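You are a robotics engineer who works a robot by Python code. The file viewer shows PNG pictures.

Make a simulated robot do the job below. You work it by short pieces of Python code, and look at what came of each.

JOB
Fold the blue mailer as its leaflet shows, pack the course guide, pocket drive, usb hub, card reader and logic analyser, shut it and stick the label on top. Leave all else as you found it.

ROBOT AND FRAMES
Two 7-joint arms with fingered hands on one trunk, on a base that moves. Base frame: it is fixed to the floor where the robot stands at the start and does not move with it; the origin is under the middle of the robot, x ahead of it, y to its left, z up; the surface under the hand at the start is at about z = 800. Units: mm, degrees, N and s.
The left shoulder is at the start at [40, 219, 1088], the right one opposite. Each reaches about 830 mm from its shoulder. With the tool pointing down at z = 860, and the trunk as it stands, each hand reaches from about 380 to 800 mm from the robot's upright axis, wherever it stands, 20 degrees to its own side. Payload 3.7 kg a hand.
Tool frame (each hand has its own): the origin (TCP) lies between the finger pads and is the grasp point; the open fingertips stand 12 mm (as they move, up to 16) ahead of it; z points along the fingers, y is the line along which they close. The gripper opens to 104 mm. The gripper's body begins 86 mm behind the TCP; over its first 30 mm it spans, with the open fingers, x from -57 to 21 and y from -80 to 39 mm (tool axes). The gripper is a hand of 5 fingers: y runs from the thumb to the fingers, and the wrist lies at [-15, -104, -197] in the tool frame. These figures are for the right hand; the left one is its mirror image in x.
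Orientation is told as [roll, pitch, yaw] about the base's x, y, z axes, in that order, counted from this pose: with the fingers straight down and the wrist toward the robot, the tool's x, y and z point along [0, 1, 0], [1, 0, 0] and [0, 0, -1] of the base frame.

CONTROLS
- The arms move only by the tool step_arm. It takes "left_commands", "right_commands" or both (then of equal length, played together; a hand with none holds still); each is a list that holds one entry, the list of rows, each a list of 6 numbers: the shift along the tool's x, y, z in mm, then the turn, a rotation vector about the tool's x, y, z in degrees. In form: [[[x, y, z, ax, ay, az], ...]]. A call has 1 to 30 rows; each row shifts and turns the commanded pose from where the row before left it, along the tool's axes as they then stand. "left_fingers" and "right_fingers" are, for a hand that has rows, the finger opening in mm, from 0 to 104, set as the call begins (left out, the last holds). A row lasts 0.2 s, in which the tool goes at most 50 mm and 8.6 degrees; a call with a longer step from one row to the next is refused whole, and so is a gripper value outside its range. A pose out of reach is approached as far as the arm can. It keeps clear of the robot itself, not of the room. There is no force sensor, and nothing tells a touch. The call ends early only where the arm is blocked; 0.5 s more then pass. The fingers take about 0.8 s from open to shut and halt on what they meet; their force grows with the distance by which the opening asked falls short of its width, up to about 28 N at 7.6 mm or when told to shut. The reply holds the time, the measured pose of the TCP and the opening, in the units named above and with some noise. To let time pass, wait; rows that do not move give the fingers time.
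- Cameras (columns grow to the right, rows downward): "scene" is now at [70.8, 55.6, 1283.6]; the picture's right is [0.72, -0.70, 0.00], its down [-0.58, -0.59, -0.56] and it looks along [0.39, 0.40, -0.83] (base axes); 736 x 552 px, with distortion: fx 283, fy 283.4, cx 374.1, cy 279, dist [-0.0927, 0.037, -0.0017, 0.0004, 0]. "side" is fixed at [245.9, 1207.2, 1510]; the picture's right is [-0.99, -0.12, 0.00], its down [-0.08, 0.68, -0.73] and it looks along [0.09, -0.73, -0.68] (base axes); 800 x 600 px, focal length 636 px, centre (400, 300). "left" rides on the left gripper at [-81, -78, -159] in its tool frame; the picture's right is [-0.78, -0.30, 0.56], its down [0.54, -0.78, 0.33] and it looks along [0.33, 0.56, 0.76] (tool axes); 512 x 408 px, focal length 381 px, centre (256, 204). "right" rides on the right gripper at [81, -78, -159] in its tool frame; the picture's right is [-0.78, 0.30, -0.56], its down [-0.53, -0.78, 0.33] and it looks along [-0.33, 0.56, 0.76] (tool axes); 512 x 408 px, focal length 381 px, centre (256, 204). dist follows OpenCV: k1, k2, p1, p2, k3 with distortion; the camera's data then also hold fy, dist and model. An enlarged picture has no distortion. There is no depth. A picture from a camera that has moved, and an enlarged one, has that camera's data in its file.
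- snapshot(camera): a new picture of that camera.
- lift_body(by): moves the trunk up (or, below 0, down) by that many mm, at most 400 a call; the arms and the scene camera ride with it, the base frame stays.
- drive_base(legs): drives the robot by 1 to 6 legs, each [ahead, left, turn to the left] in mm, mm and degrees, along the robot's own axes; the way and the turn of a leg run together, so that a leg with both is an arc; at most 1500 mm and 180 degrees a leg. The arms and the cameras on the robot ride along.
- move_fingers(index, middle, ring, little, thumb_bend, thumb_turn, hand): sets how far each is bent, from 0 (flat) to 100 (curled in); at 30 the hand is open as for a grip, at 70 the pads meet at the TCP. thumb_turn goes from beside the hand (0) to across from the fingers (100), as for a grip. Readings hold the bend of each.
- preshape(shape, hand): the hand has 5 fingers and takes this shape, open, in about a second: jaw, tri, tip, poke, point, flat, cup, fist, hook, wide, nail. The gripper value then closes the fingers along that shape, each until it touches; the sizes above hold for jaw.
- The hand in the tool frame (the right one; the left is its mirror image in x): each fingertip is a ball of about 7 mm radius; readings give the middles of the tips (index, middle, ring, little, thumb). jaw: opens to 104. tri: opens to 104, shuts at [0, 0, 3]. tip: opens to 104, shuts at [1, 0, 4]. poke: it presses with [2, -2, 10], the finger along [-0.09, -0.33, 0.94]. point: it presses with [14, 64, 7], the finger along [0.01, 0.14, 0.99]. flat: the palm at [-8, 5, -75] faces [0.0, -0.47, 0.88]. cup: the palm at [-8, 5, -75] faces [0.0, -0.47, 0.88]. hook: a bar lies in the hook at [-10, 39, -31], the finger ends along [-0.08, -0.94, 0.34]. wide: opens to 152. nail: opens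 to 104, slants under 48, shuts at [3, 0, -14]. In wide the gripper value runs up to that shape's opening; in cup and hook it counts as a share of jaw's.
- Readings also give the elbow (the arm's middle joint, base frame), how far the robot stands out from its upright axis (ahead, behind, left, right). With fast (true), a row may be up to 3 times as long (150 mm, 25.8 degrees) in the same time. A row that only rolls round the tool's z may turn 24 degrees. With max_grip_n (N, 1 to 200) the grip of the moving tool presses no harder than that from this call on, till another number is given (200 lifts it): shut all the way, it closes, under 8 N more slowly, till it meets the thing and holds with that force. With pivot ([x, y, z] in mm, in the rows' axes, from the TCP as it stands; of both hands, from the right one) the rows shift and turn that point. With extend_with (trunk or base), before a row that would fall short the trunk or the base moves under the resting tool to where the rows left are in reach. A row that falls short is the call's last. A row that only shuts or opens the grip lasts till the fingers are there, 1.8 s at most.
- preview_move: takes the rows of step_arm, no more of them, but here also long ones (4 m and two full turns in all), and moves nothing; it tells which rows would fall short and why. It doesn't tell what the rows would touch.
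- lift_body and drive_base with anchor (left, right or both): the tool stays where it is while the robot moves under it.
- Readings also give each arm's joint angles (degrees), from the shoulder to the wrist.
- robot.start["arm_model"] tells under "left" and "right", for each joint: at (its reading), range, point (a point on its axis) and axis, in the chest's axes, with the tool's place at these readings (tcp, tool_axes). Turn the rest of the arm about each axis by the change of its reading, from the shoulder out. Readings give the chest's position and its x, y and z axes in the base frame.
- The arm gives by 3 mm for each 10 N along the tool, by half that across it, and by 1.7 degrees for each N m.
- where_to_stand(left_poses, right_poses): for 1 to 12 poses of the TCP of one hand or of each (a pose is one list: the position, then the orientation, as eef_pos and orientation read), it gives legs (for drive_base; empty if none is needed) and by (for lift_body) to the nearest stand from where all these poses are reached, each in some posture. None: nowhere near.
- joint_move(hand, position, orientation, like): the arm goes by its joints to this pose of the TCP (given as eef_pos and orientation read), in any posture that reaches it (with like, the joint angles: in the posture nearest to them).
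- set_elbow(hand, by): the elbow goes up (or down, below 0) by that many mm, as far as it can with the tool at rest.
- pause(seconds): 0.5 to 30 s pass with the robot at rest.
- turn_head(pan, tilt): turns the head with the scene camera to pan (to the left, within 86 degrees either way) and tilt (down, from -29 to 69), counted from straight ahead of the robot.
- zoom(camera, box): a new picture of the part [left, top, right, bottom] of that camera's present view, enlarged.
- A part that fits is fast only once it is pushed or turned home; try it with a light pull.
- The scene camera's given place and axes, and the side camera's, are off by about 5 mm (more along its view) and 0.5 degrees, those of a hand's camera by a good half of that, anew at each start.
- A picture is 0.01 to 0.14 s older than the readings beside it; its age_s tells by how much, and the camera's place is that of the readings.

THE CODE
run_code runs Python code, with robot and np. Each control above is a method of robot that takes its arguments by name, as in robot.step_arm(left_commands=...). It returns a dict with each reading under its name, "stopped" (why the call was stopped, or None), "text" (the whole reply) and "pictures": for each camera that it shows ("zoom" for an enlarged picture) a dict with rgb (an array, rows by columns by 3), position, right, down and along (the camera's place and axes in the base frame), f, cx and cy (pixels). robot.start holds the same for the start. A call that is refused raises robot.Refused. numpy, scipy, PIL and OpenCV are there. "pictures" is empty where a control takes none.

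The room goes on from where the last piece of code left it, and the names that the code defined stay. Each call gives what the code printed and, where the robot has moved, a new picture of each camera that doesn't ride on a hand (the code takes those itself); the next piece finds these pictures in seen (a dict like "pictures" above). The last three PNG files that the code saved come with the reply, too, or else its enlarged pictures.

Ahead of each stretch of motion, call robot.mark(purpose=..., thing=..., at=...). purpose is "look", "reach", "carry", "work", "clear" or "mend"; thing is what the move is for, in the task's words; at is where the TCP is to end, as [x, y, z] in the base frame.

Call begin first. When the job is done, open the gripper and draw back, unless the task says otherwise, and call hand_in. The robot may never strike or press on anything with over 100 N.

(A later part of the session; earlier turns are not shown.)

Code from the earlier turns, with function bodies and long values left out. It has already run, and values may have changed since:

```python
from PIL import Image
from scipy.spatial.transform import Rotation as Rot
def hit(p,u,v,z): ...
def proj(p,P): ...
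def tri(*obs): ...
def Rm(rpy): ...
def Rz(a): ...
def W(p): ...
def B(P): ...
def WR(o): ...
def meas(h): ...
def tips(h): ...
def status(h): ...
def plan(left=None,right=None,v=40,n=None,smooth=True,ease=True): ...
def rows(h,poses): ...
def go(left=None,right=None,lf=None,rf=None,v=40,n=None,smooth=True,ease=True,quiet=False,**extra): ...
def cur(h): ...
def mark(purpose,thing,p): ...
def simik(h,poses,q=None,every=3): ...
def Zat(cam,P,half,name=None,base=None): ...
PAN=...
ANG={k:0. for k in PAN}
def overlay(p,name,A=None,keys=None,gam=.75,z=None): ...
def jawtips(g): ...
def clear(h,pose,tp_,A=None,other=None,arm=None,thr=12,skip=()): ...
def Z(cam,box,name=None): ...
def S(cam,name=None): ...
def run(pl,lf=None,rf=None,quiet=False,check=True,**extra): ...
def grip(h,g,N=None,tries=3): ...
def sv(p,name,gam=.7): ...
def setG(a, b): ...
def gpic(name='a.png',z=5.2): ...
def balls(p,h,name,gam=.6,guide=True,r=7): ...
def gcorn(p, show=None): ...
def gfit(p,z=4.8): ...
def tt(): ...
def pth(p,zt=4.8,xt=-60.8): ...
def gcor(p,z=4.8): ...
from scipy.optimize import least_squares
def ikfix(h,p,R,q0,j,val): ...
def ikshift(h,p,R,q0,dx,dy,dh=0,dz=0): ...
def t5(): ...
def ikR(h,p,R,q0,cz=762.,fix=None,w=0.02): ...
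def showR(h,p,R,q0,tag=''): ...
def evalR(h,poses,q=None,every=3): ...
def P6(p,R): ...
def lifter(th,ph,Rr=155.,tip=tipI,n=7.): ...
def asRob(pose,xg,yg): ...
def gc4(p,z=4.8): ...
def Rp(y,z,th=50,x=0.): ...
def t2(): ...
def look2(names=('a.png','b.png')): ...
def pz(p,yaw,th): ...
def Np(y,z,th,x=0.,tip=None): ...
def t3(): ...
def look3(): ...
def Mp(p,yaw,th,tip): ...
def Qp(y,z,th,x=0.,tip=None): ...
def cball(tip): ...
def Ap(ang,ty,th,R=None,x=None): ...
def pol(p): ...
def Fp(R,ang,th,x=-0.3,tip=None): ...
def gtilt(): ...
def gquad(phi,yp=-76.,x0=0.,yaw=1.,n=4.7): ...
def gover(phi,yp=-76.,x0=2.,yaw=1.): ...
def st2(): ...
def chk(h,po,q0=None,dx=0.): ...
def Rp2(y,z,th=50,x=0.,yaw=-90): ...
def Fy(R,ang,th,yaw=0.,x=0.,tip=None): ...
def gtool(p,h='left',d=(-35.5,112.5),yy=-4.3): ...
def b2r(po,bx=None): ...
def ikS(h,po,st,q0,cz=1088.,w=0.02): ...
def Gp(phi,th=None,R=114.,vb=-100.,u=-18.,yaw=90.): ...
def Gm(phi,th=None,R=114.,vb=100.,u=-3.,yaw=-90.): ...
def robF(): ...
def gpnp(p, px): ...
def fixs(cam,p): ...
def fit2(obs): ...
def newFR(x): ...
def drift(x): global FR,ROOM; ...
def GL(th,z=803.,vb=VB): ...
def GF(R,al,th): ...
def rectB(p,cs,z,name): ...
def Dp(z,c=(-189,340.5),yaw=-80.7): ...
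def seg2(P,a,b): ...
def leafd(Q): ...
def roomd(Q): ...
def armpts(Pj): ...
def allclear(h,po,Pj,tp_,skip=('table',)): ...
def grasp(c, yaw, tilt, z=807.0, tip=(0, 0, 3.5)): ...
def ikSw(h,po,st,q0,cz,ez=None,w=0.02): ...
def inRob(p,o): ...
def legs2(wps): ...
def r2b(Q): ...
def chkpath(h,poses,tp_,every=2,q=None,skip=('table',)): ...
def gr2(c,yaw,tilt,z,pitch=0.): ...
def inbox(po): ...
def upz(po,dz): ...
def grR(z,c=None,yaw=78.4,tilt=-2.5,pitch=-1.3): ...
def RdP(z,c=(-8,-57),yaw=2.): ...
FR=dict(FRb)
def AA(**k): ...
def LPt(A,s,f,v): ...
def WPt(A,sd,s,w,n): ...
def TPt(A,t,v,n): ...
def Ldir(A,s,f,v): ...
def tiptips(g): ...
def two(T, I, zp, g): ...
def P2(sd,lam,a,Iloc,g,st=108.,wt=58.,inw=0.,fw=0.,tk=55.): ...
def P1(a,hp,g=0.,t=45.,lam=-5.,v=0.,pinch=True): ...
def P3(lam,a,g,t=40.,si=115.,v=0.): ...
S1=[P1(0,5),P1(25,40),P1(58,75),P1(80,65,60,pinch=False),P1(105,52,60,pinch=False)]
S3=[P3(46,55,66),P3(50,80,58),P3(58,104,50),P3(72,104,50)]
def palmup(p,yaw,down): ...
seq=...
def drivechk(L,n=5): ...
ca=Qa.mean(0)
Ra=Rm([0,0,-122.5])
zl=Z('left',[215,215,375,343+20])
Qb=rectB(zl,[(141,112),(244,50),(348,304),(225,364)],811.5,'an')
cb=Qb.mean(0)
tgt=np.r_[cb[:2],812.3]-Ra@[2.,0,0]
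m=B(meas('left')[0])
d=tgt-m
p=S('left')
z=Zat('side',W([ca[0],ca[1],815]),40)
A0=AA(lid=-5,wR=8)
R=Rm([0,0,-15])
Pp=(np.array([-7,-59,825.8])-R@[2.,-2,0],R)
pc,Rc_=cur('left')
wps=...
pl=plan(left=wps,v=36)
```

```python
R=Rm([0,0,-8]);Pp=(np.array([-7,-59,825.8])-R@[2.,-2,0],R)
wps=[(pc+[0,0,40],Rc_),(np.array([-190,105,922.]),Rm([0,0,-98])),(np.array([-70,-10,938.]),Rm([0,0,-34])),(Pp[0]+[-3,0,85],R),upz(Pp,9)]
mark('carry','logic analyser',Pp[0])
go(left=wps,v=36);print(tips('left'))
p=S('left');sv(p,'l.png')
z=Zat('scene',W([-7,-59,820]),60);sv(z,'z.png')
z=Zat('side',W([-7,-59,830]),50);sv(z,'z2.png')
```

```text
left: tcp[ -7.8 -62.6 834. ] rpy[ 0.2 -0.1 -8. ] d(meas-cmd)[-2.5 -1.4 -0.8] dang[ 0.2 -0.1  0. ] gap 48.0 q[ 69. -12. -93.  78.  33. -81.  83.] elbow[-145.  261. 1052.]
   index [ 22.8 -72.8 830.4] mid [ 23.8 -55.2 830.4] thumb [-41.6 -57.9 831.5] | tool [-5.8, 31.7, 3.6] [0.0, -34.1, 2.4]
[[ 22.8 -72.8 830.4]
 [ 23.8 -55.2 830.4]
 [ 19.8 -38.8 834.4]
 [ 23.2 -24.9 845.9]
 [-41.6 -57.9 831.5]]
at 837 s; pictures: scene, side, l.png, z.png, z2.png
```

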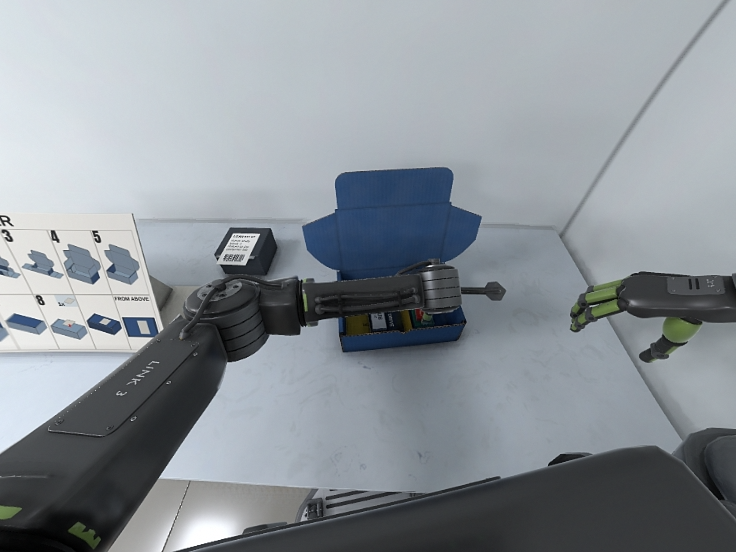

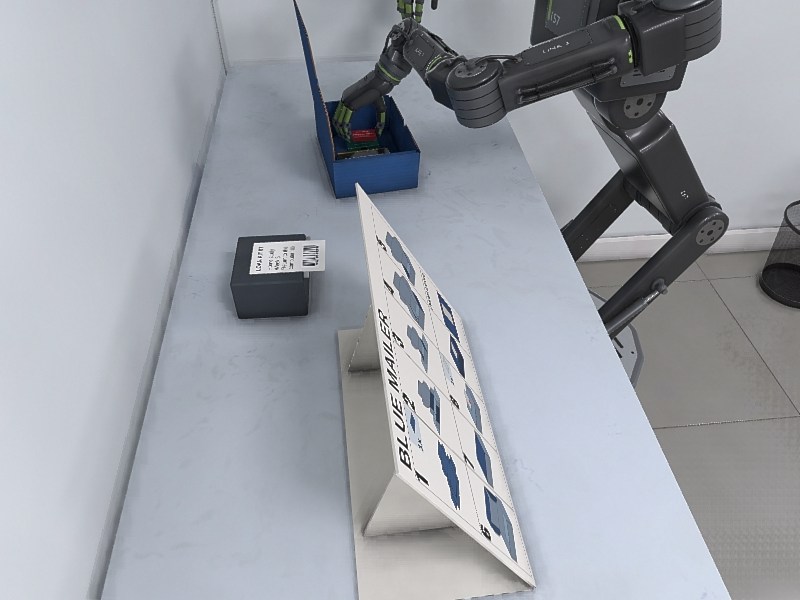

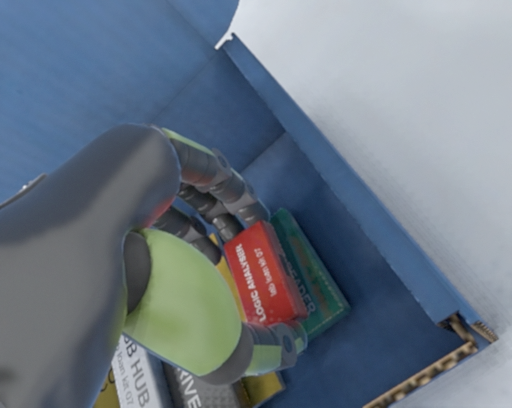

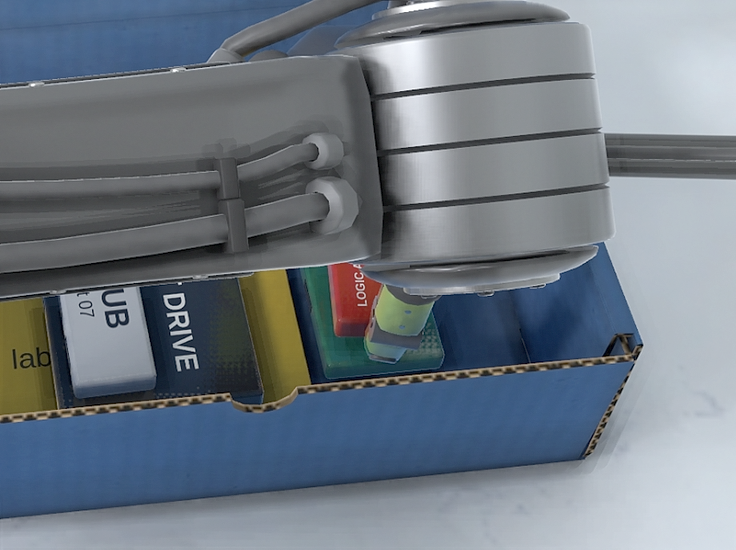

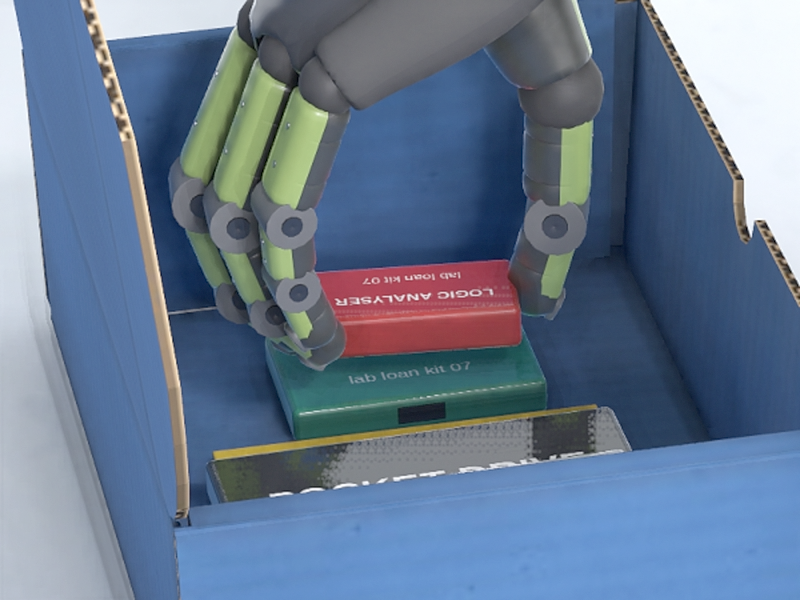

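```python
zs=z;zc=Zat('scene',W([-7,-59,820]),60)
zl=Z('left',[200,190,360,340]);sv(zl,'l.png')
X,e=tri((zs,519,309),(zc,336,324));print('an top FL',B(X),e)
X,e=tri((zs,546,382),(zc,324,366));print('reader top FL',B(X),e)
print([B(hit(zs,*c,813)) for c in[(546,382),(294,408)]])
```

```text
an top FL [-35.4 -39.8 834. ] [0.6, 0.6]
reader top FL [-41.1 -36.1 813.8] [0.0, 0.0]
[array([-41.4, -37.6, 813. ]), array([ 27.1, -40.3, 813. ])]
at 837 s; pictures: l.png
```

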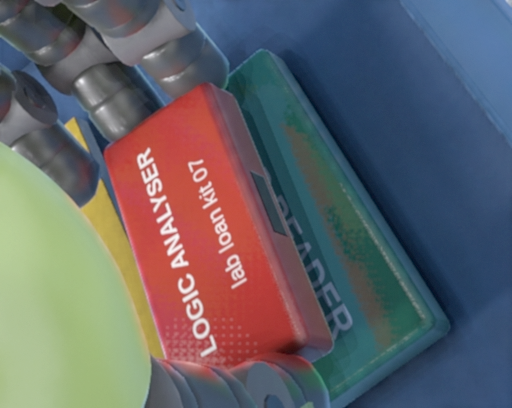

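```python
def f(x):
    R=Rm(x[3:]) if False else Rot.from_euler('xyz',x[3:],degrees=True).as_matrix()
    C=lambda a,b,c=0: W(x[:3]+R@[a,b,c])
    r=[]
    for p_,px,pt in[(zl,(104,151),C(27.2,13.6)),(zl,(210,81),C(27.2,-13.6)),(zl,(305,346),C(-27.2,-13.6)),(zl,(333,348),C(-27.2,-13.6,-11)),(zl,(231,93),C(27.2,-13.6,-11)),(zs,(520,309),C(-27.2,13.6)),(zs,(509,260),C(-27.2,-13.6)),(zc,(336,324),C(-27.2,13.6))]:
        r+=list((proj(p_,pt)[0]-px)*np.linalg.norm(p_['position']-pt)/p_['f'])
    return np.array(r)
s=least_squares(f,[-8,-55,834,0,0,-8]);print(s.x.round(1),s.fun.round(1))
```

```text
[-10.4 -57.6 832.9  -0.1   1.1  -7.9] [-0.4 -0.4 -0.8 -0.3 -0.5 -1.  -0.   0.1  1.   0.7  0.2  0.5  1.1  0.3  0.7 -0.2]
at 837 s; pictures: none, as the robot has not moved
```

```python
pc,Rc_=cur('left')
go(left=[(pc+[3,-1.5,-8],Rc_)],v=8)
mark('clear','logic analyser',pc+[0,0,90])
grip('left',68);print(tips('left'))
z=Zat('side',W([-7,-59,830]),50);sv(z,'z2.png')
p=S('left');sv(p,'l.png')
for n in ['S1','S3','seq','PS']:
    v=globals().get(n);print(n,type(v),len(v) if v is not None else None)
print(seq)
```

```text
left: tcp[ -2.9 -64.  826.3] rpy[ 0.1 -0.1 -8.1] d(meas-cmd)[-0.6 -1.3 -0.5] dang[ 0.1 -0.1 -0.1] gap 48.0 q[ 68. -12. -93.  76.  32. -80.  82.] elbow[-144.  259. 1050.]
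   index [ 27.7 -74.2 822.7] mid [ 28.7 -56.7 822.7] thumb [-36.7 -59.3 823.8] | tool [-5.8, 31.7, 3.6] [0.0, -34.1, 2.4]
left gap 68.9 t 839.2 [[-6.7, 40.7, 3.9], [11.2, 40.8, 4.2], [27.3, 41.8, 0.3], [42.0, 43.2, -13.1], [-0.6, -41.8, 3.5]]
[[ 36.2 -76.6 824.1]
 [ 38.8 -58.9 823.8]
 [ 42.  -43.1 827.7]
 [ 45.4 -28.8 841.1]
 [-44.7 -59.  824.3]]
S1 <class 'list'> 5
S3 <class 'list'> 4
seq <class 'list'> 9
PS <class 'dict'> 2
[(-5, 0, ('w', 138, 10), 44, {'fw': -10}), (-5, 25, ('w', 138, 10), 44, {'fw': -5}), (-5, 45, ('w', 138, 11), 44, {'inw': 15}), (-5, 48, (160, 15, 12), 50, {'inw': 25}), (-5, 60, (155, -6, 13), 58, {'inw': 30}), (-5, 75, (145, -12, 2), 58, {'inw': 35}), (-5, 96, (135, -9, -12), 58, {'inw': 35}), (20, 96, (135, -9, -12), 58, {'inw': 35, 'fw': 12}), (46, 94, (130, -9, -12), 58, {'inw': 35, 'fw': 30})]
at 839 s; pictures: scene, side, z2.png, l.png
```

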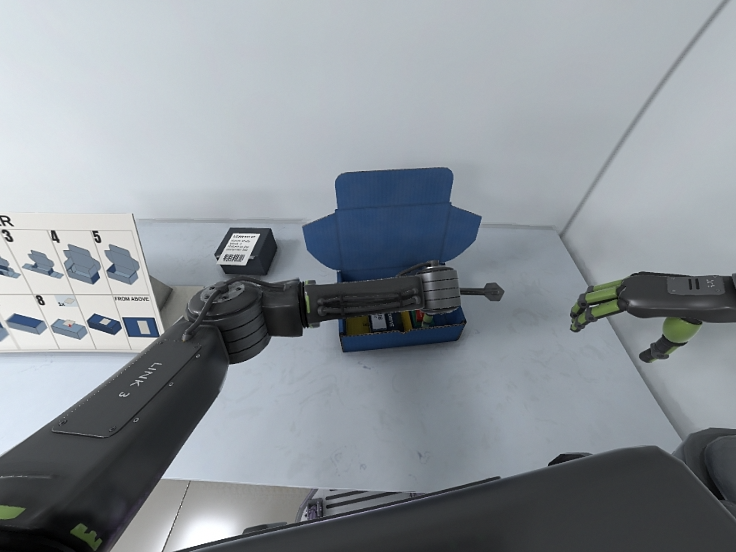

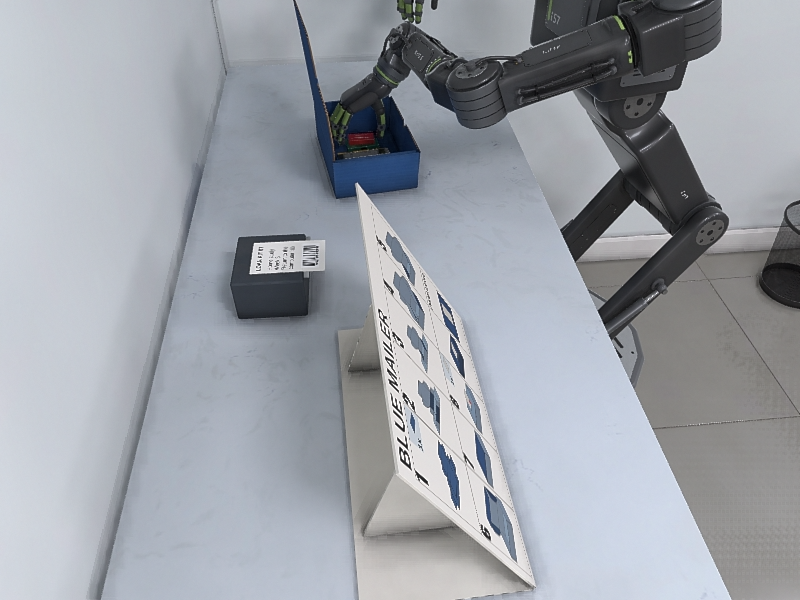

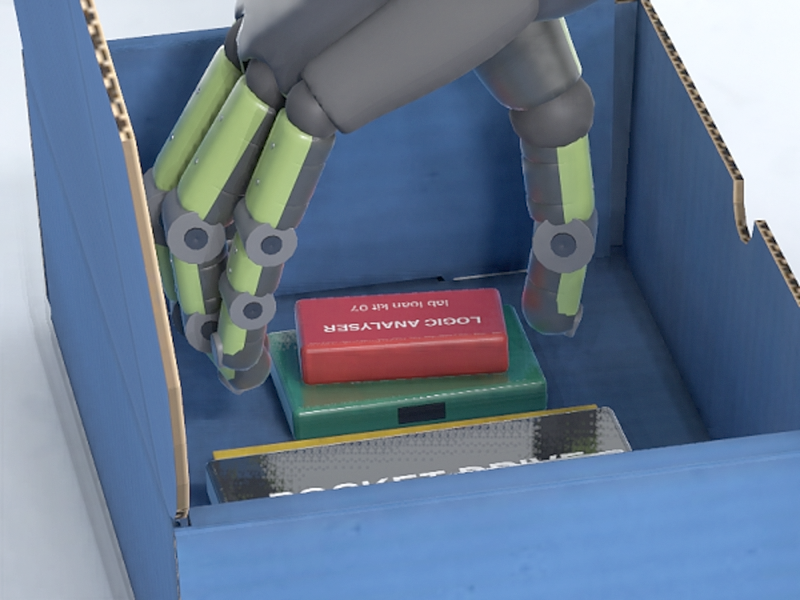

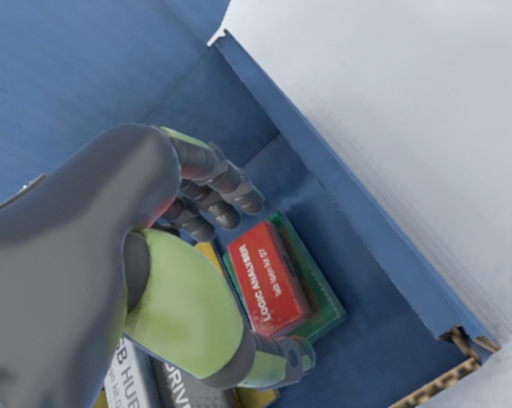

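```python
z=Z('scene',[0,240,170,368]);sv(z,'z.png')
z=Z('side',[380,260,540,590]);Image.fromarray(np.asarray(z['rgb'])).rotate(-110,expand=True,resample=Image.BICUBIC).save('z2.png')
print(S1);print(S3)
import os;print(sorted(os.listdir('.'))[:80])
```

```text
[((array([  99.5,    3. , 1084.7]), array([[ 0. ,  1. ,  0.1],
       [ 1. ,  0. ,  0. ],
       [ 0. ,  0.1, -1. ]])), {'floor': 0.0, 'F': np.float64(85.49105066134227), 'Bk': np.float64(89.82913766397785), 'lid': -5.0, 'tuck': 0, 'eFL': 90, 'eBL': 90, 'oL': 90, 'sL': 90, 'iL': 90, 'wL': 0.0, 'eFR': 90, 'eBR': 90, 'oR': np.float64(90.20102387495), 'sR': 90.0, 'iR': 90.0, 'wR': 10}), ((array([  78. ,    3. , 1081.3]), array([[ 0. ,  0.8,  0.6],
       [ 1. ,  0. ,  0. ],
       [ 0. ,  0.6, -0.8]])), {'floor': 0.0, 'F': np.float64(85.49105066134227), 'Bk': np.float64(89.82913766397785), 'lid': -5.0, 'tuck': 25, 'eFL': 90, 'eBL': 90, 'oL': 90, 'sL': 90, 'iL': 90, 'wL': 0.0, 'eFR': 90, 'eBR': 90, 'oR': np.float64(90.20102387495), 'sR': 90.0, 'iR': 90.0, 'wR': 10}), ((array([  56.2,    3. , 1064.2]), array([[ 0. ,  0.3,  1. ],
       [ 1. ,  0. ,  0. ],
       [ 0. ,  1. , -0.3]])), {'floor': 0.0, 'F': np.float64(85.49105066134227), 'Bk': np.float64(89.82913766397785), 'lid': -5.0, 'tuck': 58, 'eFL': 90, 'eBL': 90, 'oL': 90, 'sL': 90, 'iL': 90, 'wL': 0.0, 'eFR': 90, 'eBR': 90, 'oR': np.float64(90.20102387495), 'sR': 90.0, 'iR': 90.0, 'wR': 10}), ((array([  35.,    3., 1024.]), array([[ 0. ,  0.4,  0.9],
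       [ 1. ,  0. ,  0. ],
       [ 0. ,  0.9, -0.4]])), {'floor': 0.0, 'F': np.float64(85.49105066134227), 'Bk': np.float64(89.82913766397785), 'lid': -5.0, 'tuck': 80, 'eFL': 90, 'eBL': 90, 'oL': 90, 'sL': 90, 'iL': 90, 'wL': 0.0, 'eFR': 90, 'eBR': 90, 'oR': np.float64(90.20102387495), 'sR': 90.0, 'iR': 90.0, 'wR': 10}), ((array([  23.7,    3. , 1009.9]), array([[ 0. ,  0.6,  0.8],
       [ 1. ,  0. ,  0. ],
       [ 0. ,  0.8, -0.6]])), {'floor': 0.0, 'F': np.float64(85.49105066134227), 'Bk': np.float64(89.82913766397785), 'lid': -5.0, 'tuck': 105, 'eFL': 90, 'eBL': 90, 'oL': 90, 'sL': 90, 'iL': 90, 'wL': 0.0, 'eFR': 90, 'eBR': 90, 'oR': np.float64(90.20102387495), 'sR': 90.0, 'iR': 90.0, 'wR': 10})]
[((array([-33.2,   3. , 980.4]), array([[ 0. ,  1. , -0.3],
       [ 1. ,  0. ,  0. ],
       [ 0. , -0.3, -1. ]])), {'floor': 0.0, 'F': np.float64(85.49105066134227), 'Bk': np.float64(89.82913766397785), 'lid': 46, 'tuck': 55, 'eFL': 90, 'eBL': 90, 'oL': 90, 'sL': 90, 'iL': 90, 'wL': 90, 'eFR': 90, 'eBR': 90, 'oR': np.float64(90.20102387495), 'sR': 90.0, 'iR': 90.0, 'wR': 90}, np.float64(66.70450381469928)), ((array([-38.8,   3. , 963.6]), array([[-0.,  1., -0.],
       [ 1.,  0., -0.],
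       [-0., -0., -1.]])), {'floor': 0.0, 'F': np.float64(85.49105066134227), 'Bk': np.float64(89.82913766397785), 'lid': 50, 'tuck': 80, 'eFL': 90, 'eBL': 90, 'oL': 90, 'sL': 90, 'iL': 90, 'wL': 90, 'eFR': 90, 'eBR': 90, 'oR': np.float64(90.20102387495), 'sR': 90.0, 'iR': 90.0, 'wR': 90}, np.float64(59.777648469137894)), ((array([-42.8,   3. , 940.3]), array([[-0. ,  1. ,  0.3],
       [ 1. ,  0. ,  0. ],
       [ 0. ,  0.3, -1. ]])), {'floor': 0.0, 'F': np.float64(85.49105066134227), 'Bk': np.float64(89.82913766397785), 'lid': 58, 'tuck': 104, 'eFL': 90, 'eBL': 90, 'oL': 90, 'sL': 90, 'iL': 90, 'wL': 90, 'eFR': 90, 'eBR': 90, 'oR': np.float64(90.20102387495), 'sR': 90.0, 'iR': 90.0, 'wR': 90}, np.float64(49.81075537273994)), ((array([-53.9,   3. , 908.4]), array([[-0. ,  0.8,  0.5],
       [ 1. ,  0. ,  0. ],
       [ 0. ,  0.5, -0.8]])), {'floor': 0.0, 'F': np.float64(85.49105066134227), 'Bk': np.float64(89.82913766397785), 'lid': 72, 'tuck': 104, 'eFL': 90, 'eBL': 90, 'oL': 90, 'sL': 90, 'iL': 90, 'wL': 90, 'eFR': 90, 'eBR': 90, 'oR': np.float64(90.20102387495), 'sR': 90.0, 'iR': 90.0, 'wR': 90}, np.float64(49.81075537274008))]
['.link', '.mark', '.new', '.shown', 'a.png', 'a1.png', 'a2.png', 'a3.png', 'b.png', 'c.png', 'hl.png', 'hr.png', 'l.png', 'l2.png', 'now.json', 'o1.png', 'o2.png', 'o3.png', 'pics', 'printed.txt', 's.png', 'sc.png', 'scp.png', 'sd.png', 'sdp.png', 'z.png', 'z1.png', 'z2.png']
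at 839 s; pictures: z.png, z2.png
```

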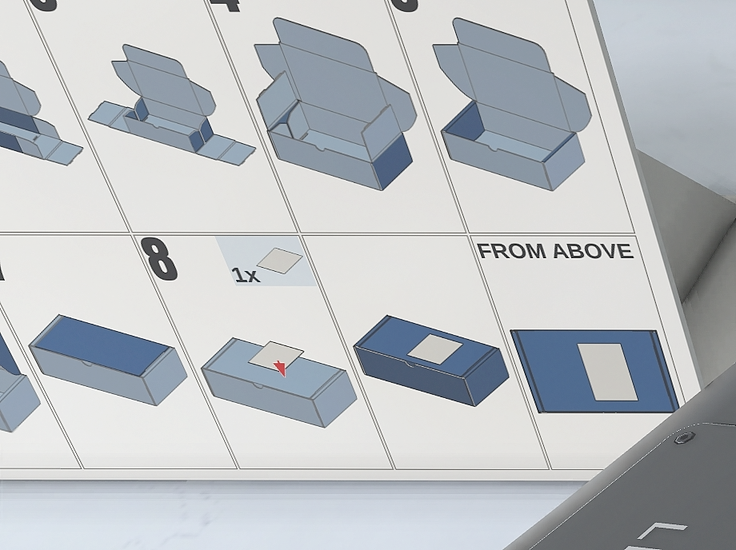

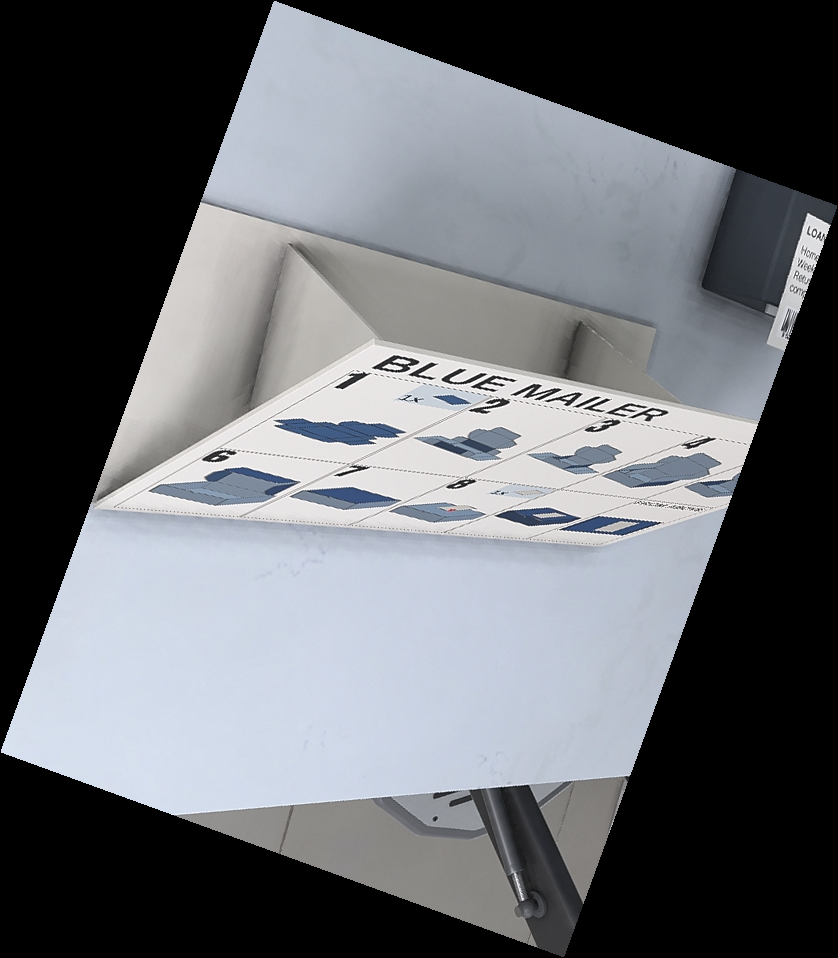

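```python
zs=Zat('side',W([90,0,985]),110);zc=Zat('scene',W([90,0,1000]),105)
overlay(zs,'a.png',AA(lid=-5,wR=8),keys=['lid','tuck','wL','wR','F','oL','Bk']);overlay(zc,'b.png',AA(lid=-5,wR=8),keys=['lid','tuck','wL','wR'])
def rot_y(po,th,piv=(0,0,3.8)):
    p,R=po;R2=R@Rot.from_euler('y',th,degrees=True).as_matrix();return p+R@np.array(piv)-R2@np.array(piv),R2
for th in(0,-15,-30):
    pc,Rc_=cur('left');g0=rot_y(P1(0,5)[0],th)
    wps=[(pc+[0,0,90],Rc_),(np.array([-5,-20,1060.]),Rm([0,-15,-4])),(g0[0]+[-35,0,52],rot_y(P1(0,18)[0],th)[1]),upz(g0,35),g0]
    pl=plan(left=wps);print(th,len(pl['left']),'wrist',g0[0]+g0[1]@[15,-104,-197])
    q=simik('left',pl['left'],every=3)
    simik('left',[(W(p),WR(R)) for p,R in[rot_y(P1(a,h)[0],th) for a,h in[(12,22),(25,38),(42,58),(58,75)]]+[rot_y(P1(80,65,60,pinch=False)[0],th),rot_y(P1(105,55,60,pinch=False)[0],th)]],q,every=1)
```

```text
0 14 wrist [ -21.3   18.  1271.8]
0 tcp [ -2. -63. 842.] err 0 m 11 [ 69. -12. -91.  78.  32. -82.  81.] elb [-144.  257. 1052.] wr [-104.  -33. 1039.]
3 tcp [ -3. -60. 947.] err 0 m 12 [ 86. -11. -90.  86.  46. -87.  86.] elb [-123.  263. 1141.] wr [-115.  -31. 1138.]
6 tcp [  -6.  -23. 1052.] err 0 m 18 [107.  -5. -94.  99.  55. -88.  99.] elb [-131.  293. 1256.] wr [-154.    3. 1218.]
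9 tcp [  59.    2. 1136.] err 0 m 21 [115.  -2. -93.  88.  61. -83.  89.] elb [-146.  308. 1299.] wr [-101.   18. 1292.]
12 tcp [  99.    3. 1096.] err 0 m 17 [108.  -6. -91.  69.  67. -80.  74.] elb [-132.  289. 1260.] wr [ -22.   18. 1283.]
13 tcp [  99.    3. 1085.] err 0 m 17 [106.  -6. -91.  70.  66. -80.  75.] elb [-130.  290. 1252.] wr [ -22.   18. 1272.]
0 tcp [  89.    3. 1084.] err 0 m 20 [106.  -3. -95.  87.  47. -83.  92.] elb [-128.  307. 1251.] wr [ -82.   18. 1228.]
1 tcp [  78.    3. 1081.] err 0 m 20 [102.  -3. -99.  98.  26. -91. 102.] elb [-122.  307. 1226.] wr [-126.   18. 1173.]
2 tcp [  66.    3. 1074.] err 0 m 12 [  87.   -3. -101.  102.   -8. -103.  100.] elb [-117.  303. 1146.] wr [-157.   18. 1090.]
3 tcp [  56.    3. 1064.] err 0 m 20 [ 64.  -2. -94.  97. -49. -95.  88.] elb [-150.  311. 1023.] wr [-161.   18. 1014.]
4 tcp [  35.    3. 1024.] err 0 m 20 [ 46.  -3. -81. 101. -54. -87.  75.] elb [-203.  304.  947.] wr [-188.   18. 1013.]
5 tcp [  25.    3. 1009.] err 0 m 17 [ 38.  -6. -72. 104. -51. -84.  64.] elb [-235.  285.  920.] wr [-196.   18. 1036.]
-15 14 wrist [ -20.4   69.5 1261.2]
0 tcp [ -2. -63. 842.] err 0 m 11 [ 69. -12. -91.  78.  32. -82.  81.] elb [-144.  257. 1053.] wr [-104.  -33. 1039.]
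3 tcp [ -3. -60. 947.] err 0 m 12 [ 86. -11. -90.  86.  46. -87.  86.] elb [-122.  263. 1141.] wr [-115.  -31. 1138.]
6 tcp [  -6.  -23. 1053.] err 0 m 18 [107.  -5. -94.  99.  55. -88.  99.] elb [-131.  293. 1256.] wr [-154.    3. 1219.]
9 tcp [  60.    3. 1136.] err 0 m 30 [108.   7. -88.  96.  54. -77.  94.] elb [-135.  357. 1266.] wr [ -97.   66. 1283.]
12 tcp [  99.    4. 1096.] err 0 m 27 [102.   4. -85.  79.  64. -73.  81.] elb [-124.  341. 1232.] wr [ -21.   69. 1273.]
13 tcp [  99.    4. 1085.] err 0 m 27 [100.   4. -85.  80.  62. -72.  82.] elb [-123.  342. 1224.] wr [ -21.   69. 1261.]
0 tcp [  89.    4. 1084.] err 0 m 30 [ 98.   7. -89.  96.  39. -74.  96.] elb [-122.  360. 1210.] wr [ -78.   69. 1218.]
1 tcp [  78.    4. 1081.] err 0 m 30 [ 91.   7. -91. 105.  14. -82. 101.] elb [-119.  363. 1169.] wr [-119.   69. 1164.]
2 tcp [  66.    4. 1074.] err 0 m 30 [ 75.   7. -92. 109. -21. -85.  97.] elb [-129.  362. 1085.] wr [-148.   69. 1084.]
3 tcp [  56.    4. 1064.] err 0 m 31 [ 59.   8. -89. 104. -53. -78.  96.] elb [-163.  363. 1004.] wr [-151.   69. 1012.]
4 tcp [  35.    4. 1024.] err 0 m 30 [ 47.   7. -81. 108. -50. -74.  86.] elb [-201.  357.  952.] wr [-178.   69. 1008.]
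5 tcp [  25.    4. 1009.] err 0 m 28 [ 41.   5. -74. 112. -41. -74.  76.] elb [-221.  343.  930.] wr [-188.   70. 1030.]
-30 15 wrist [ -18.3  116.4 1237.6]
0 tcp [ -2. -63. 842.] err 0 m 11 [ 69. -12. -91.  78.  32. -82.  81.] elb [-144.  257. 1053.] wr [-104.  -33. 1039.]
3 tcp [ -3. -59. 950.] err 0 m 12 [ 86. -11. -90.  86.  46. -87.  87.] elb [-122.  263. 1144.] wr [-116.  -30. 1141.]
6 tcp [  -5.  -21. 1058.] err 0 m 18 [108.  -5. -94.  99.  55. -88.  99.] elb [-132.  295. 1261.] wr [-155.    5. 1222.]
9 tcp [  40.    1. 1126.] err 0 m 34 [104.  11. -85. 103.  50. -74.  99.] elb [-131.  381. 1241.] wr [-111.   89. 1266.]
12 tcp [  99.    5. 1121.] err 0 m 34 [ 96.  11. -77.  86.  60. -66.  85.] elb [-124.  382. 1201.] wr [ -21.  116. 1273.]
14 tcp [ 100.    5. 1084.] err 0 m 34 [ 91.  11. -78.  88.  56. -65.  86.] elb [-123.  384. 1175.] wr [ -19.  116. 1238.]
0 tcp [  89.    5. 1084.] err 0 m 37 [ 86.  14. -79. 101.  31. -65.  96.] elb [-127.  400. 1147.] wr [ -69.  116. 1196.]
1 tcp [  78.    5. 1081.] err 0 m 35 [ 76.  15. -79. 109.   5. -67.  97.] elb [-135.  404. 1096.] wr [-104.  116. 1145.]
2 tcp [  66.    5. 1074.] err 0 m 33 [ 63.  15. -80. 111. -28. -62.  98.] elb [-161.  404. 1025.] wr [-128.  116. 1072.]
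3 tcp [  57.    5. 1064.] err 0 m 38 [ 51.  15. -78. 106. -60. -54. 105.] elb [-195.  400.  971.] wr [-128.  116. 1005.]
4 tcp [  35.    5. 1024.] err 0 m 34 [ 43.  14. -75. 110. -51. -54.  96.] elb [-222.  397.  941.] wr [-157.  116.  998.]
5 tcp [  26.    5. 1008.] err 0 m 30 [ 40.  13. -71. 114. -38. -56.  87.] elb [-231.  390.  930.] wr [-168.  116. 1016.]
at 839 s; pictures: a.png, b.png
```

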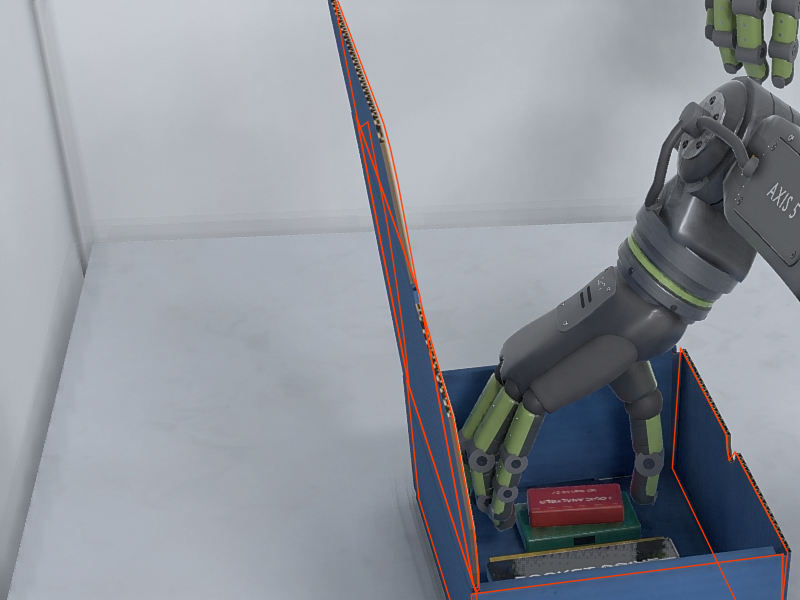

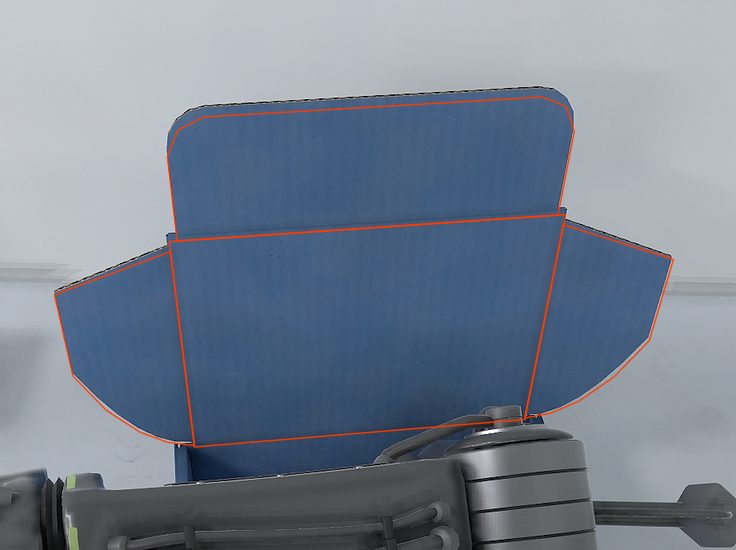

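```python
ANG['lid']=-6;ANG['wR']=8;A0=AA()
th=-15
def T1(a,hp,g=None,t=46.,lam=-6.):
    A=AA(lid=lam,tuck=a);R=Rm([0,-hp,0])@Rot.from_euler('y',th,degrees=True).as_matrix()
    if g is None: return (TPt(A,t,0,0)-R@[2.5,0,3.8],R),A
    return (TPt(A,t,0,-8.5)-R@[2.5,g/2+7.3,4.2],R),A
pc,Rc_=cur('left');g0=T1(0,15)[0]
wps=[(pc+[-4,0,85],Rc_),(np.array([-8,-28,1040.]),Rm([0,-14,-5])),(g0[0]+[-52,0,48],T1(0,24)[0][1]),(g0[0]+[-6,0,40],T1(0,18)[0][1]),g0]
pl=plan(left=wps,v=42)
for p_,R_ in pl['left']:
    print(B(p_).round(),clear('left',(B(p_),Rz(-FR['Y'])@R_),jawtips(68),A0,thr=22,skip=('table','floor')))
for a,h,g in[(25,42,None),(58,75,None),(58,75,12),(80,80,12),(106,80,12)]:
    po,A=T1(a,h,g);print(a,po[0].round(),clear('left',po,jawtips(g or 3),A,thr=22,skip=('table','floor')))
simik('left',[(W(p),WR(R)) for p,R in[g0]+[T1(*k)[0] for k in[(25,42),(42,60),(58,75),(80,80,12),(106,80,12)]]],np.array([100,4,-85,80,62,-72,82.]),every=1)
```

```text
[ -3. -63. 844.] {'Bk:middle': 20, 'Bk:ring': 20, 'lid:middle': 20, 'lid:ring': 20}
[ -4. -63. 877.] {}
[ -7. -62. 919.] {}
[ -9. -55. 960.] {}
[ -10.  -42. 1000.] {}
[  -8.  -28. 1040.] {}
[   3.  -18. 1079.] {}
[  23.   -9. 1115.] {}
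[  55.   -1. 1134.] {}
[  96.   -1. 1126.] {}
[ 102.   -1. 1098.] {}
[ 102.   -1. 1086.] {}
25 [  81.   -1. 1083.] {'tuck:littletip': -3, 'tuck:little': -1, 'tuck:indextip': -1, 'tuck:thumbtip': 0, 'tuck:middletip': 1, 'tuck:index': 1, 'tuck:ringtip': 2, 'tuck:middle': 4, 'tuck:ring': 5, 'tuck:thumb': 6}
58 [  58.   -1. 1065.] {'tuck:littletip': -3, 'tuck:little': -1, 'tuck:indextip': -1, 'tuck:thumbtip': 0, 'tuck:middletip': 1, 'tuck:index': 1, 'tuck:ringtip': 2, 'tuck:middle': 4, 'tuck:ring': 5, 'tuck:thumb': 6}
58 [  60.   -1. 1059.] {'tuck:littletip': -3, 'tuck:little': -1, 'tuck:indextip': -1, 'tuck:middletip': 1, 'tuck:index': 1, 'tuck:ringtip': 2, 'tuck:middle': 4, 'tuck:ring': 5, 'tuck:thumbtip': 8, 'tuck:thumb': 14}
80 [  50.   -1. 1044.] {'tuck:littletip': -1, 'tuck:middletip': 0, 'tuck:indextip': 0, 'tuck:ringtip': 1, 'tuck:little': 3, 'tuck:index': 4, 'tuck:middle': 5, 'tuck:ring': 6, 'tuck:thumbtip': 9, 'tuck:thumb': 15}
106 [  45.   -1. 1024.] {'tuck:middletip': -1, 'tuck:ringtip': 0, 'tuck:littletip': 1, 'tuck:indextip': 1, 'tuck:middle': 6, 'tuck:little': 7, 'tuck:index': 7, 'tuck:ring': 7, 'tuck:thumbtip': 7, 'tuck:thumb': 10}
0 tcp [ 102.   -1. 1086.] err 0 m 28 [ 99.   5. -87.  87.  49. -72.  89.] elb [-121.  347. 1216.] wr [ -47.   64. 1239.]
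1 tcp [  81.   -1. 1083.] err 0 m 29 [ 90.   6. -92. 105.   9. -82. 102.] elb [-118.  357. 1164.] wr [-122.   64. 1151.]
2 tcp [  68.   -1. 1075.] err 0 m 29 [ 74.   6. -92. 107. -24. -85.  97.] elb [-130.  357. 1079.] wr [-146.   64. 1078.]
3 tcp [  58.   -1. 1065.] err 0 m 30 [ 59.   7. -89. 103. -53. -77.  95.] elb [-164.  357. 1002.] wr [-149.   64. 1013.]
4 tcp [  50.   -1. 1044.] err 0 m 29 [ 49.   6. -84.  99. -68. -70.  96.] elb [-197.  354.  956.] wr [-152.   64.  974.]
5 tcp [  45.   -1. 1024.] err 0 m 29 [ 42.   6. -80.  98. -74. -66.  97.] elb [-221.  350.  931.] wr [-157.   64.  954.]
at 839 s; pictures: none, as the robot has not moved
```

```python
mark('reach','blue mailer tuck flap',g0[0])
run(pl,max_grip_n=200);print(tips('left'))
zs=Zat('side',W([90,0,1040]),90);balls(zs,'left','a.png',guide=False)
p=S('left');balls(p,'left','l.png',guide=False)
zc=Z('scene',[270,130,510,310]);overlay(zc,'b.png',AA(),keys=['lid','tuck','wL','wR'])
```

```text
left: tcp[ 101.9   -1.7 1085.5] rpy[-15.2 -14.9   0.2] d(meas-cmd)[-0.4 -0.3 -0.2] dang[-0.2  0.1  0.2] gap 68.9 q[ 97.   4. -83.  86.  47. -75.  87.] elbow[-121.  346. 1200.]
   index [ 141.8   -9.  1094. ] mid [ 143.1    8.2 1089.2] thumb [  62.4   -3.3 1071.6] | tool [-6.7, 40.7, 3.9] [-0.6, -41.8, 3.5]
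[[ 141.8   -9.  1094. ]
 [ 143.1    8.2 1089.2]
 [ 144.1   24.7 1089.1]
 [ 143.1   42.4 1098.2]
 [  62.4   -3.3 1071.6]]
at 842 s; pictures: scene, side, a.png, l.png, b.png
```

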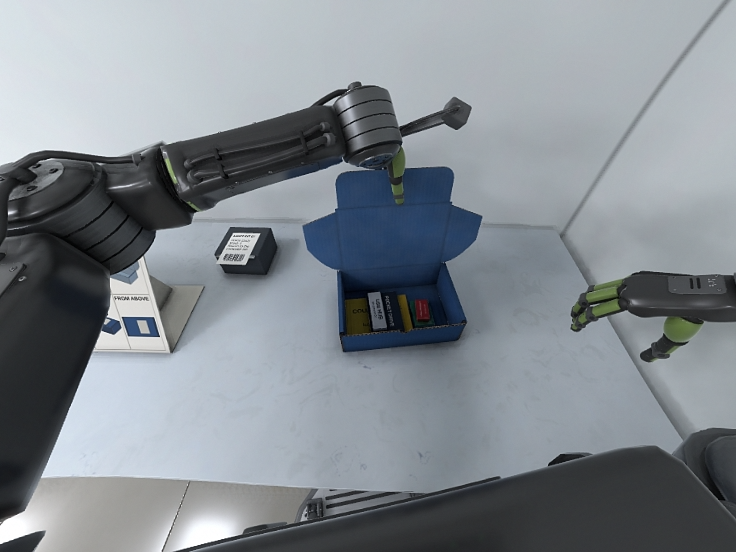

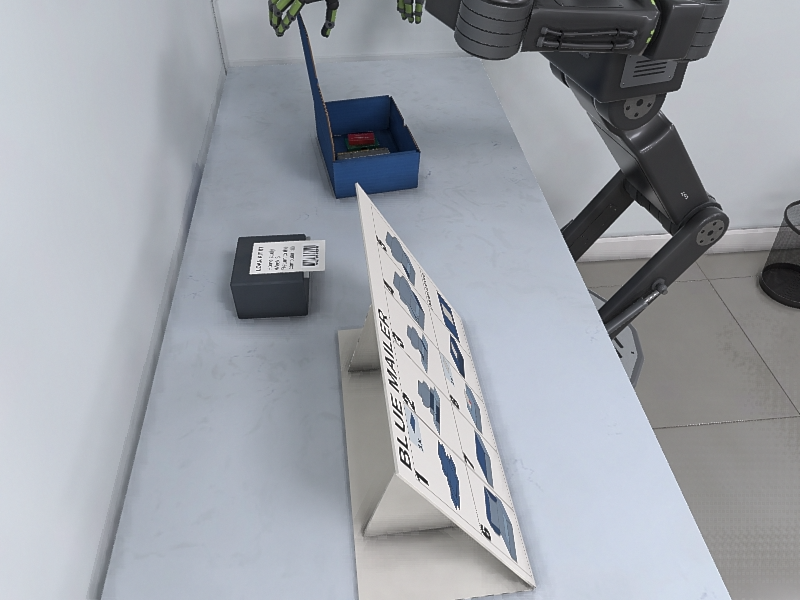

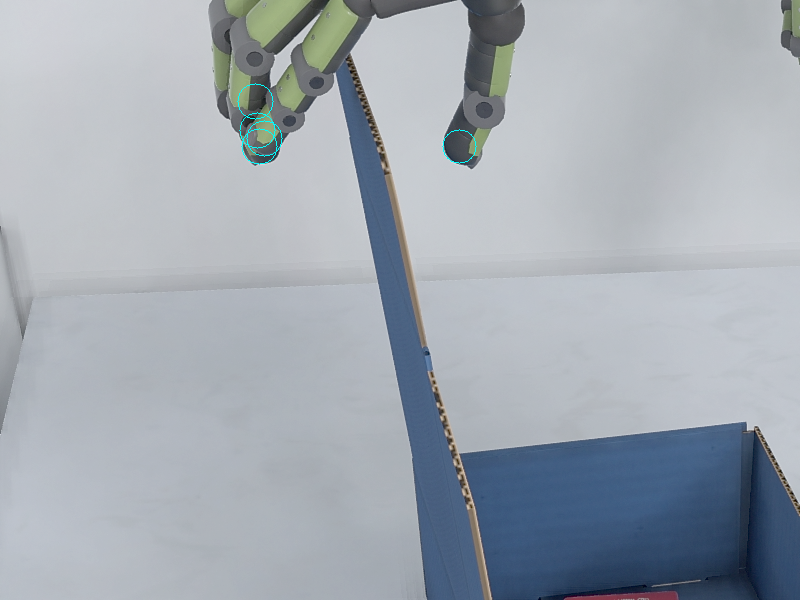

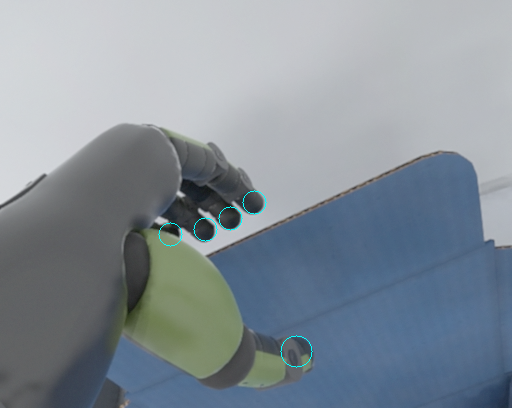

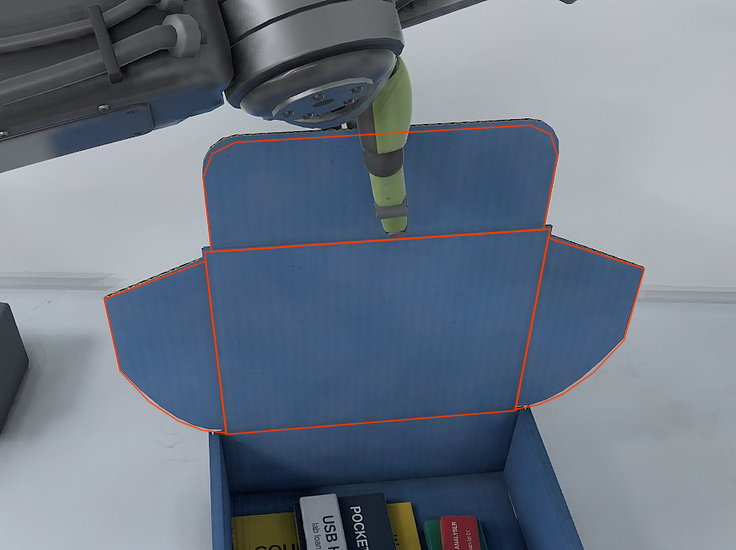

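```python
e=T1(58,75)[0]
mark('work','blue mailer tuck flap',e[0])
grip('left',0,200)
go(left=[T1(*k)[0] for k in[(10,28),(25,44),(42,61),(58,75)]],v=30);print(tips('left'))
def look(A,c=(60,0,1010),half=100,keys=('lid','tuck','wL','wR','F'),sc=(270,130,510,330)):
    zs=Zat('side',W(c),half);overlay(zs,'a.png',A,keys=list(keys))
    zc=Z('scene',list(sc));overlay(zc,'b.png',A,keys=list(keys));return zs,zc
zs,zc=look(AA(tuck=58))
p=S('left');overlay(p,'l.png',AA(tuck=58),keys=['tuck','lid'])
```

```text
left gap 0.1 t 845.7 [[-6.9, 2.9, 4.1], [12.9, 0.1, 2.7], [26.4, -0.3, 1.0], [41.8, 1.7, -13.2], [0.0, -9.5, 1.9]]
left: tcp[  55.2   -2.8 1067.5] rpy[-13.4 -74.8  -1.7] d(meas-cmd)[-3.  -1.4  2.2] dang[ 0.4  0.2 -0.1] gap 0.1 q[  85.    1. -113.  103.  -32.  -96.  114.] elbow[-120.  335. 1127.]
   index [  58.5   -9.6 1070.7] mid [  61.6    8.7 1067.1] thumb [  54.5   -3.2 1057.8] | tool [-5.9, 4.0, 4.0] [0.0, -9.5, 1.9]
[[  58.5   -9.6 1070.7]
 [  61.6    8.7 1067.1]
 [  62.4   24.  1066.1]
 [  54.7   41.1 1068.6]
 [  54.5   -3.2 1057.8]]
at 849 s; pictures: scene, side, a.png, b.png, l.png
```

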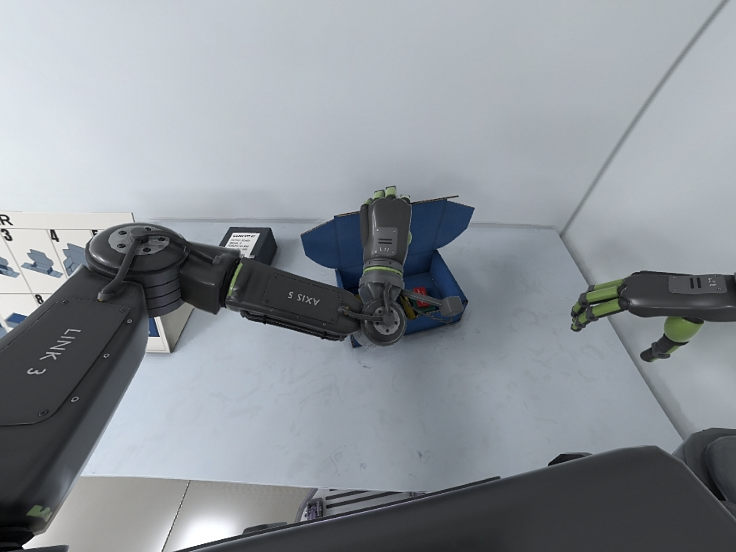

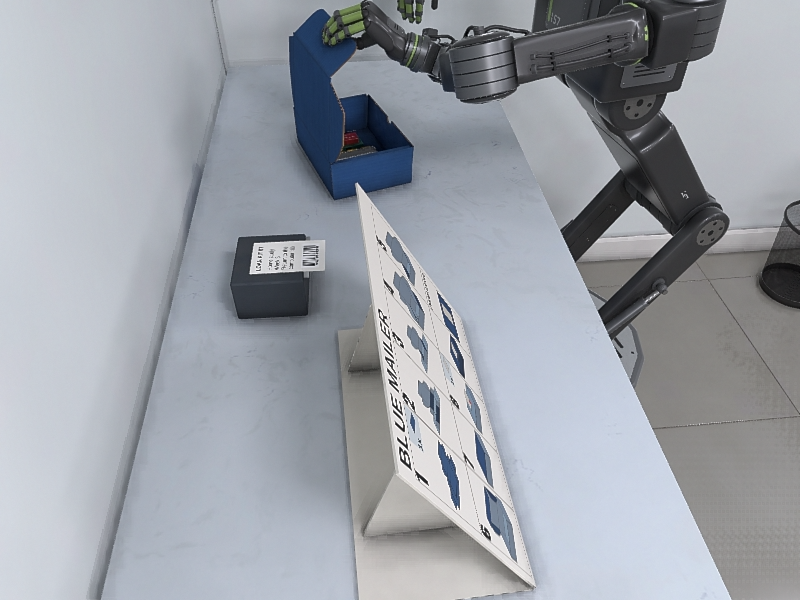

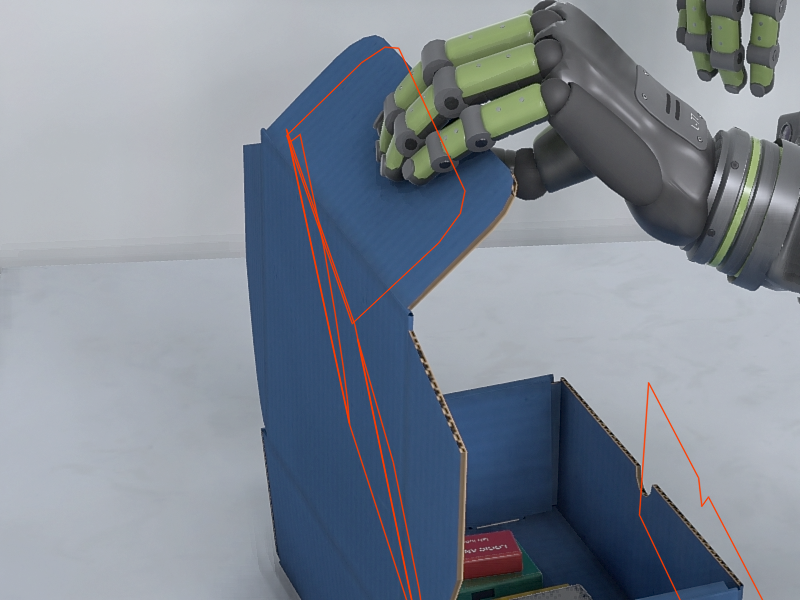

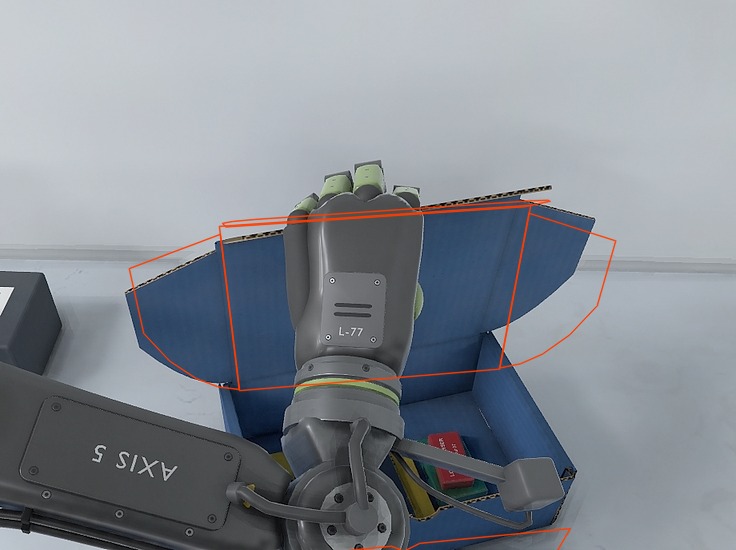

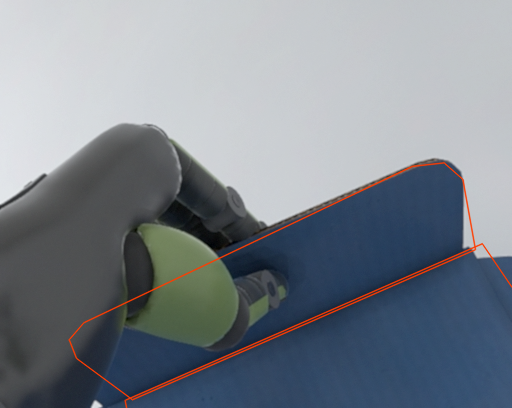

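```python
for k in['lid','tuck','wL','wR','F']: print(k,np.round(PAN[k][3],1).tolist())
z1=Z('scene',[325,245,485,365]);sv(z1,'a1.png')
z2=Zat('side',W([0,0,880]),80);sv(z2,'a2.png')
```

```text
lid [[158.7, -114.5], [316.5, -114.5], [316.5, 114.5], [158.7, 114.5]]
tuck [[316.5, -110.0], [367.0, -110.0], [381.0, -103.0], [387.0, -89.0], [387.0, 89.0], [381.0, 103.0], [367.0, 110.0], [316.5, 110.0]]
wL [[160.0, 114.5], [165.0, 132.0], [176.0, 149.0], [197.0, 168.0], [227.0, 184.0], [287.0, 184.0], [310.0, 114.5]]
wR [[160.0, -114.5], [165.0, -132.0], [176.0, -149.0], [197.0, -168.0], [227.0, -184.0], [287.0, -184.0], [310.0, -114.5]]
F [[-81.3, -123.5], [-160.0, -123.5], [-160.0, -10.5], [-149.5, 0.0], [-160.0, 10.5], [-160.0, 123.5], [-81.3, 123.5]]
at 849 s; pictures: a1.png, a2.png
```

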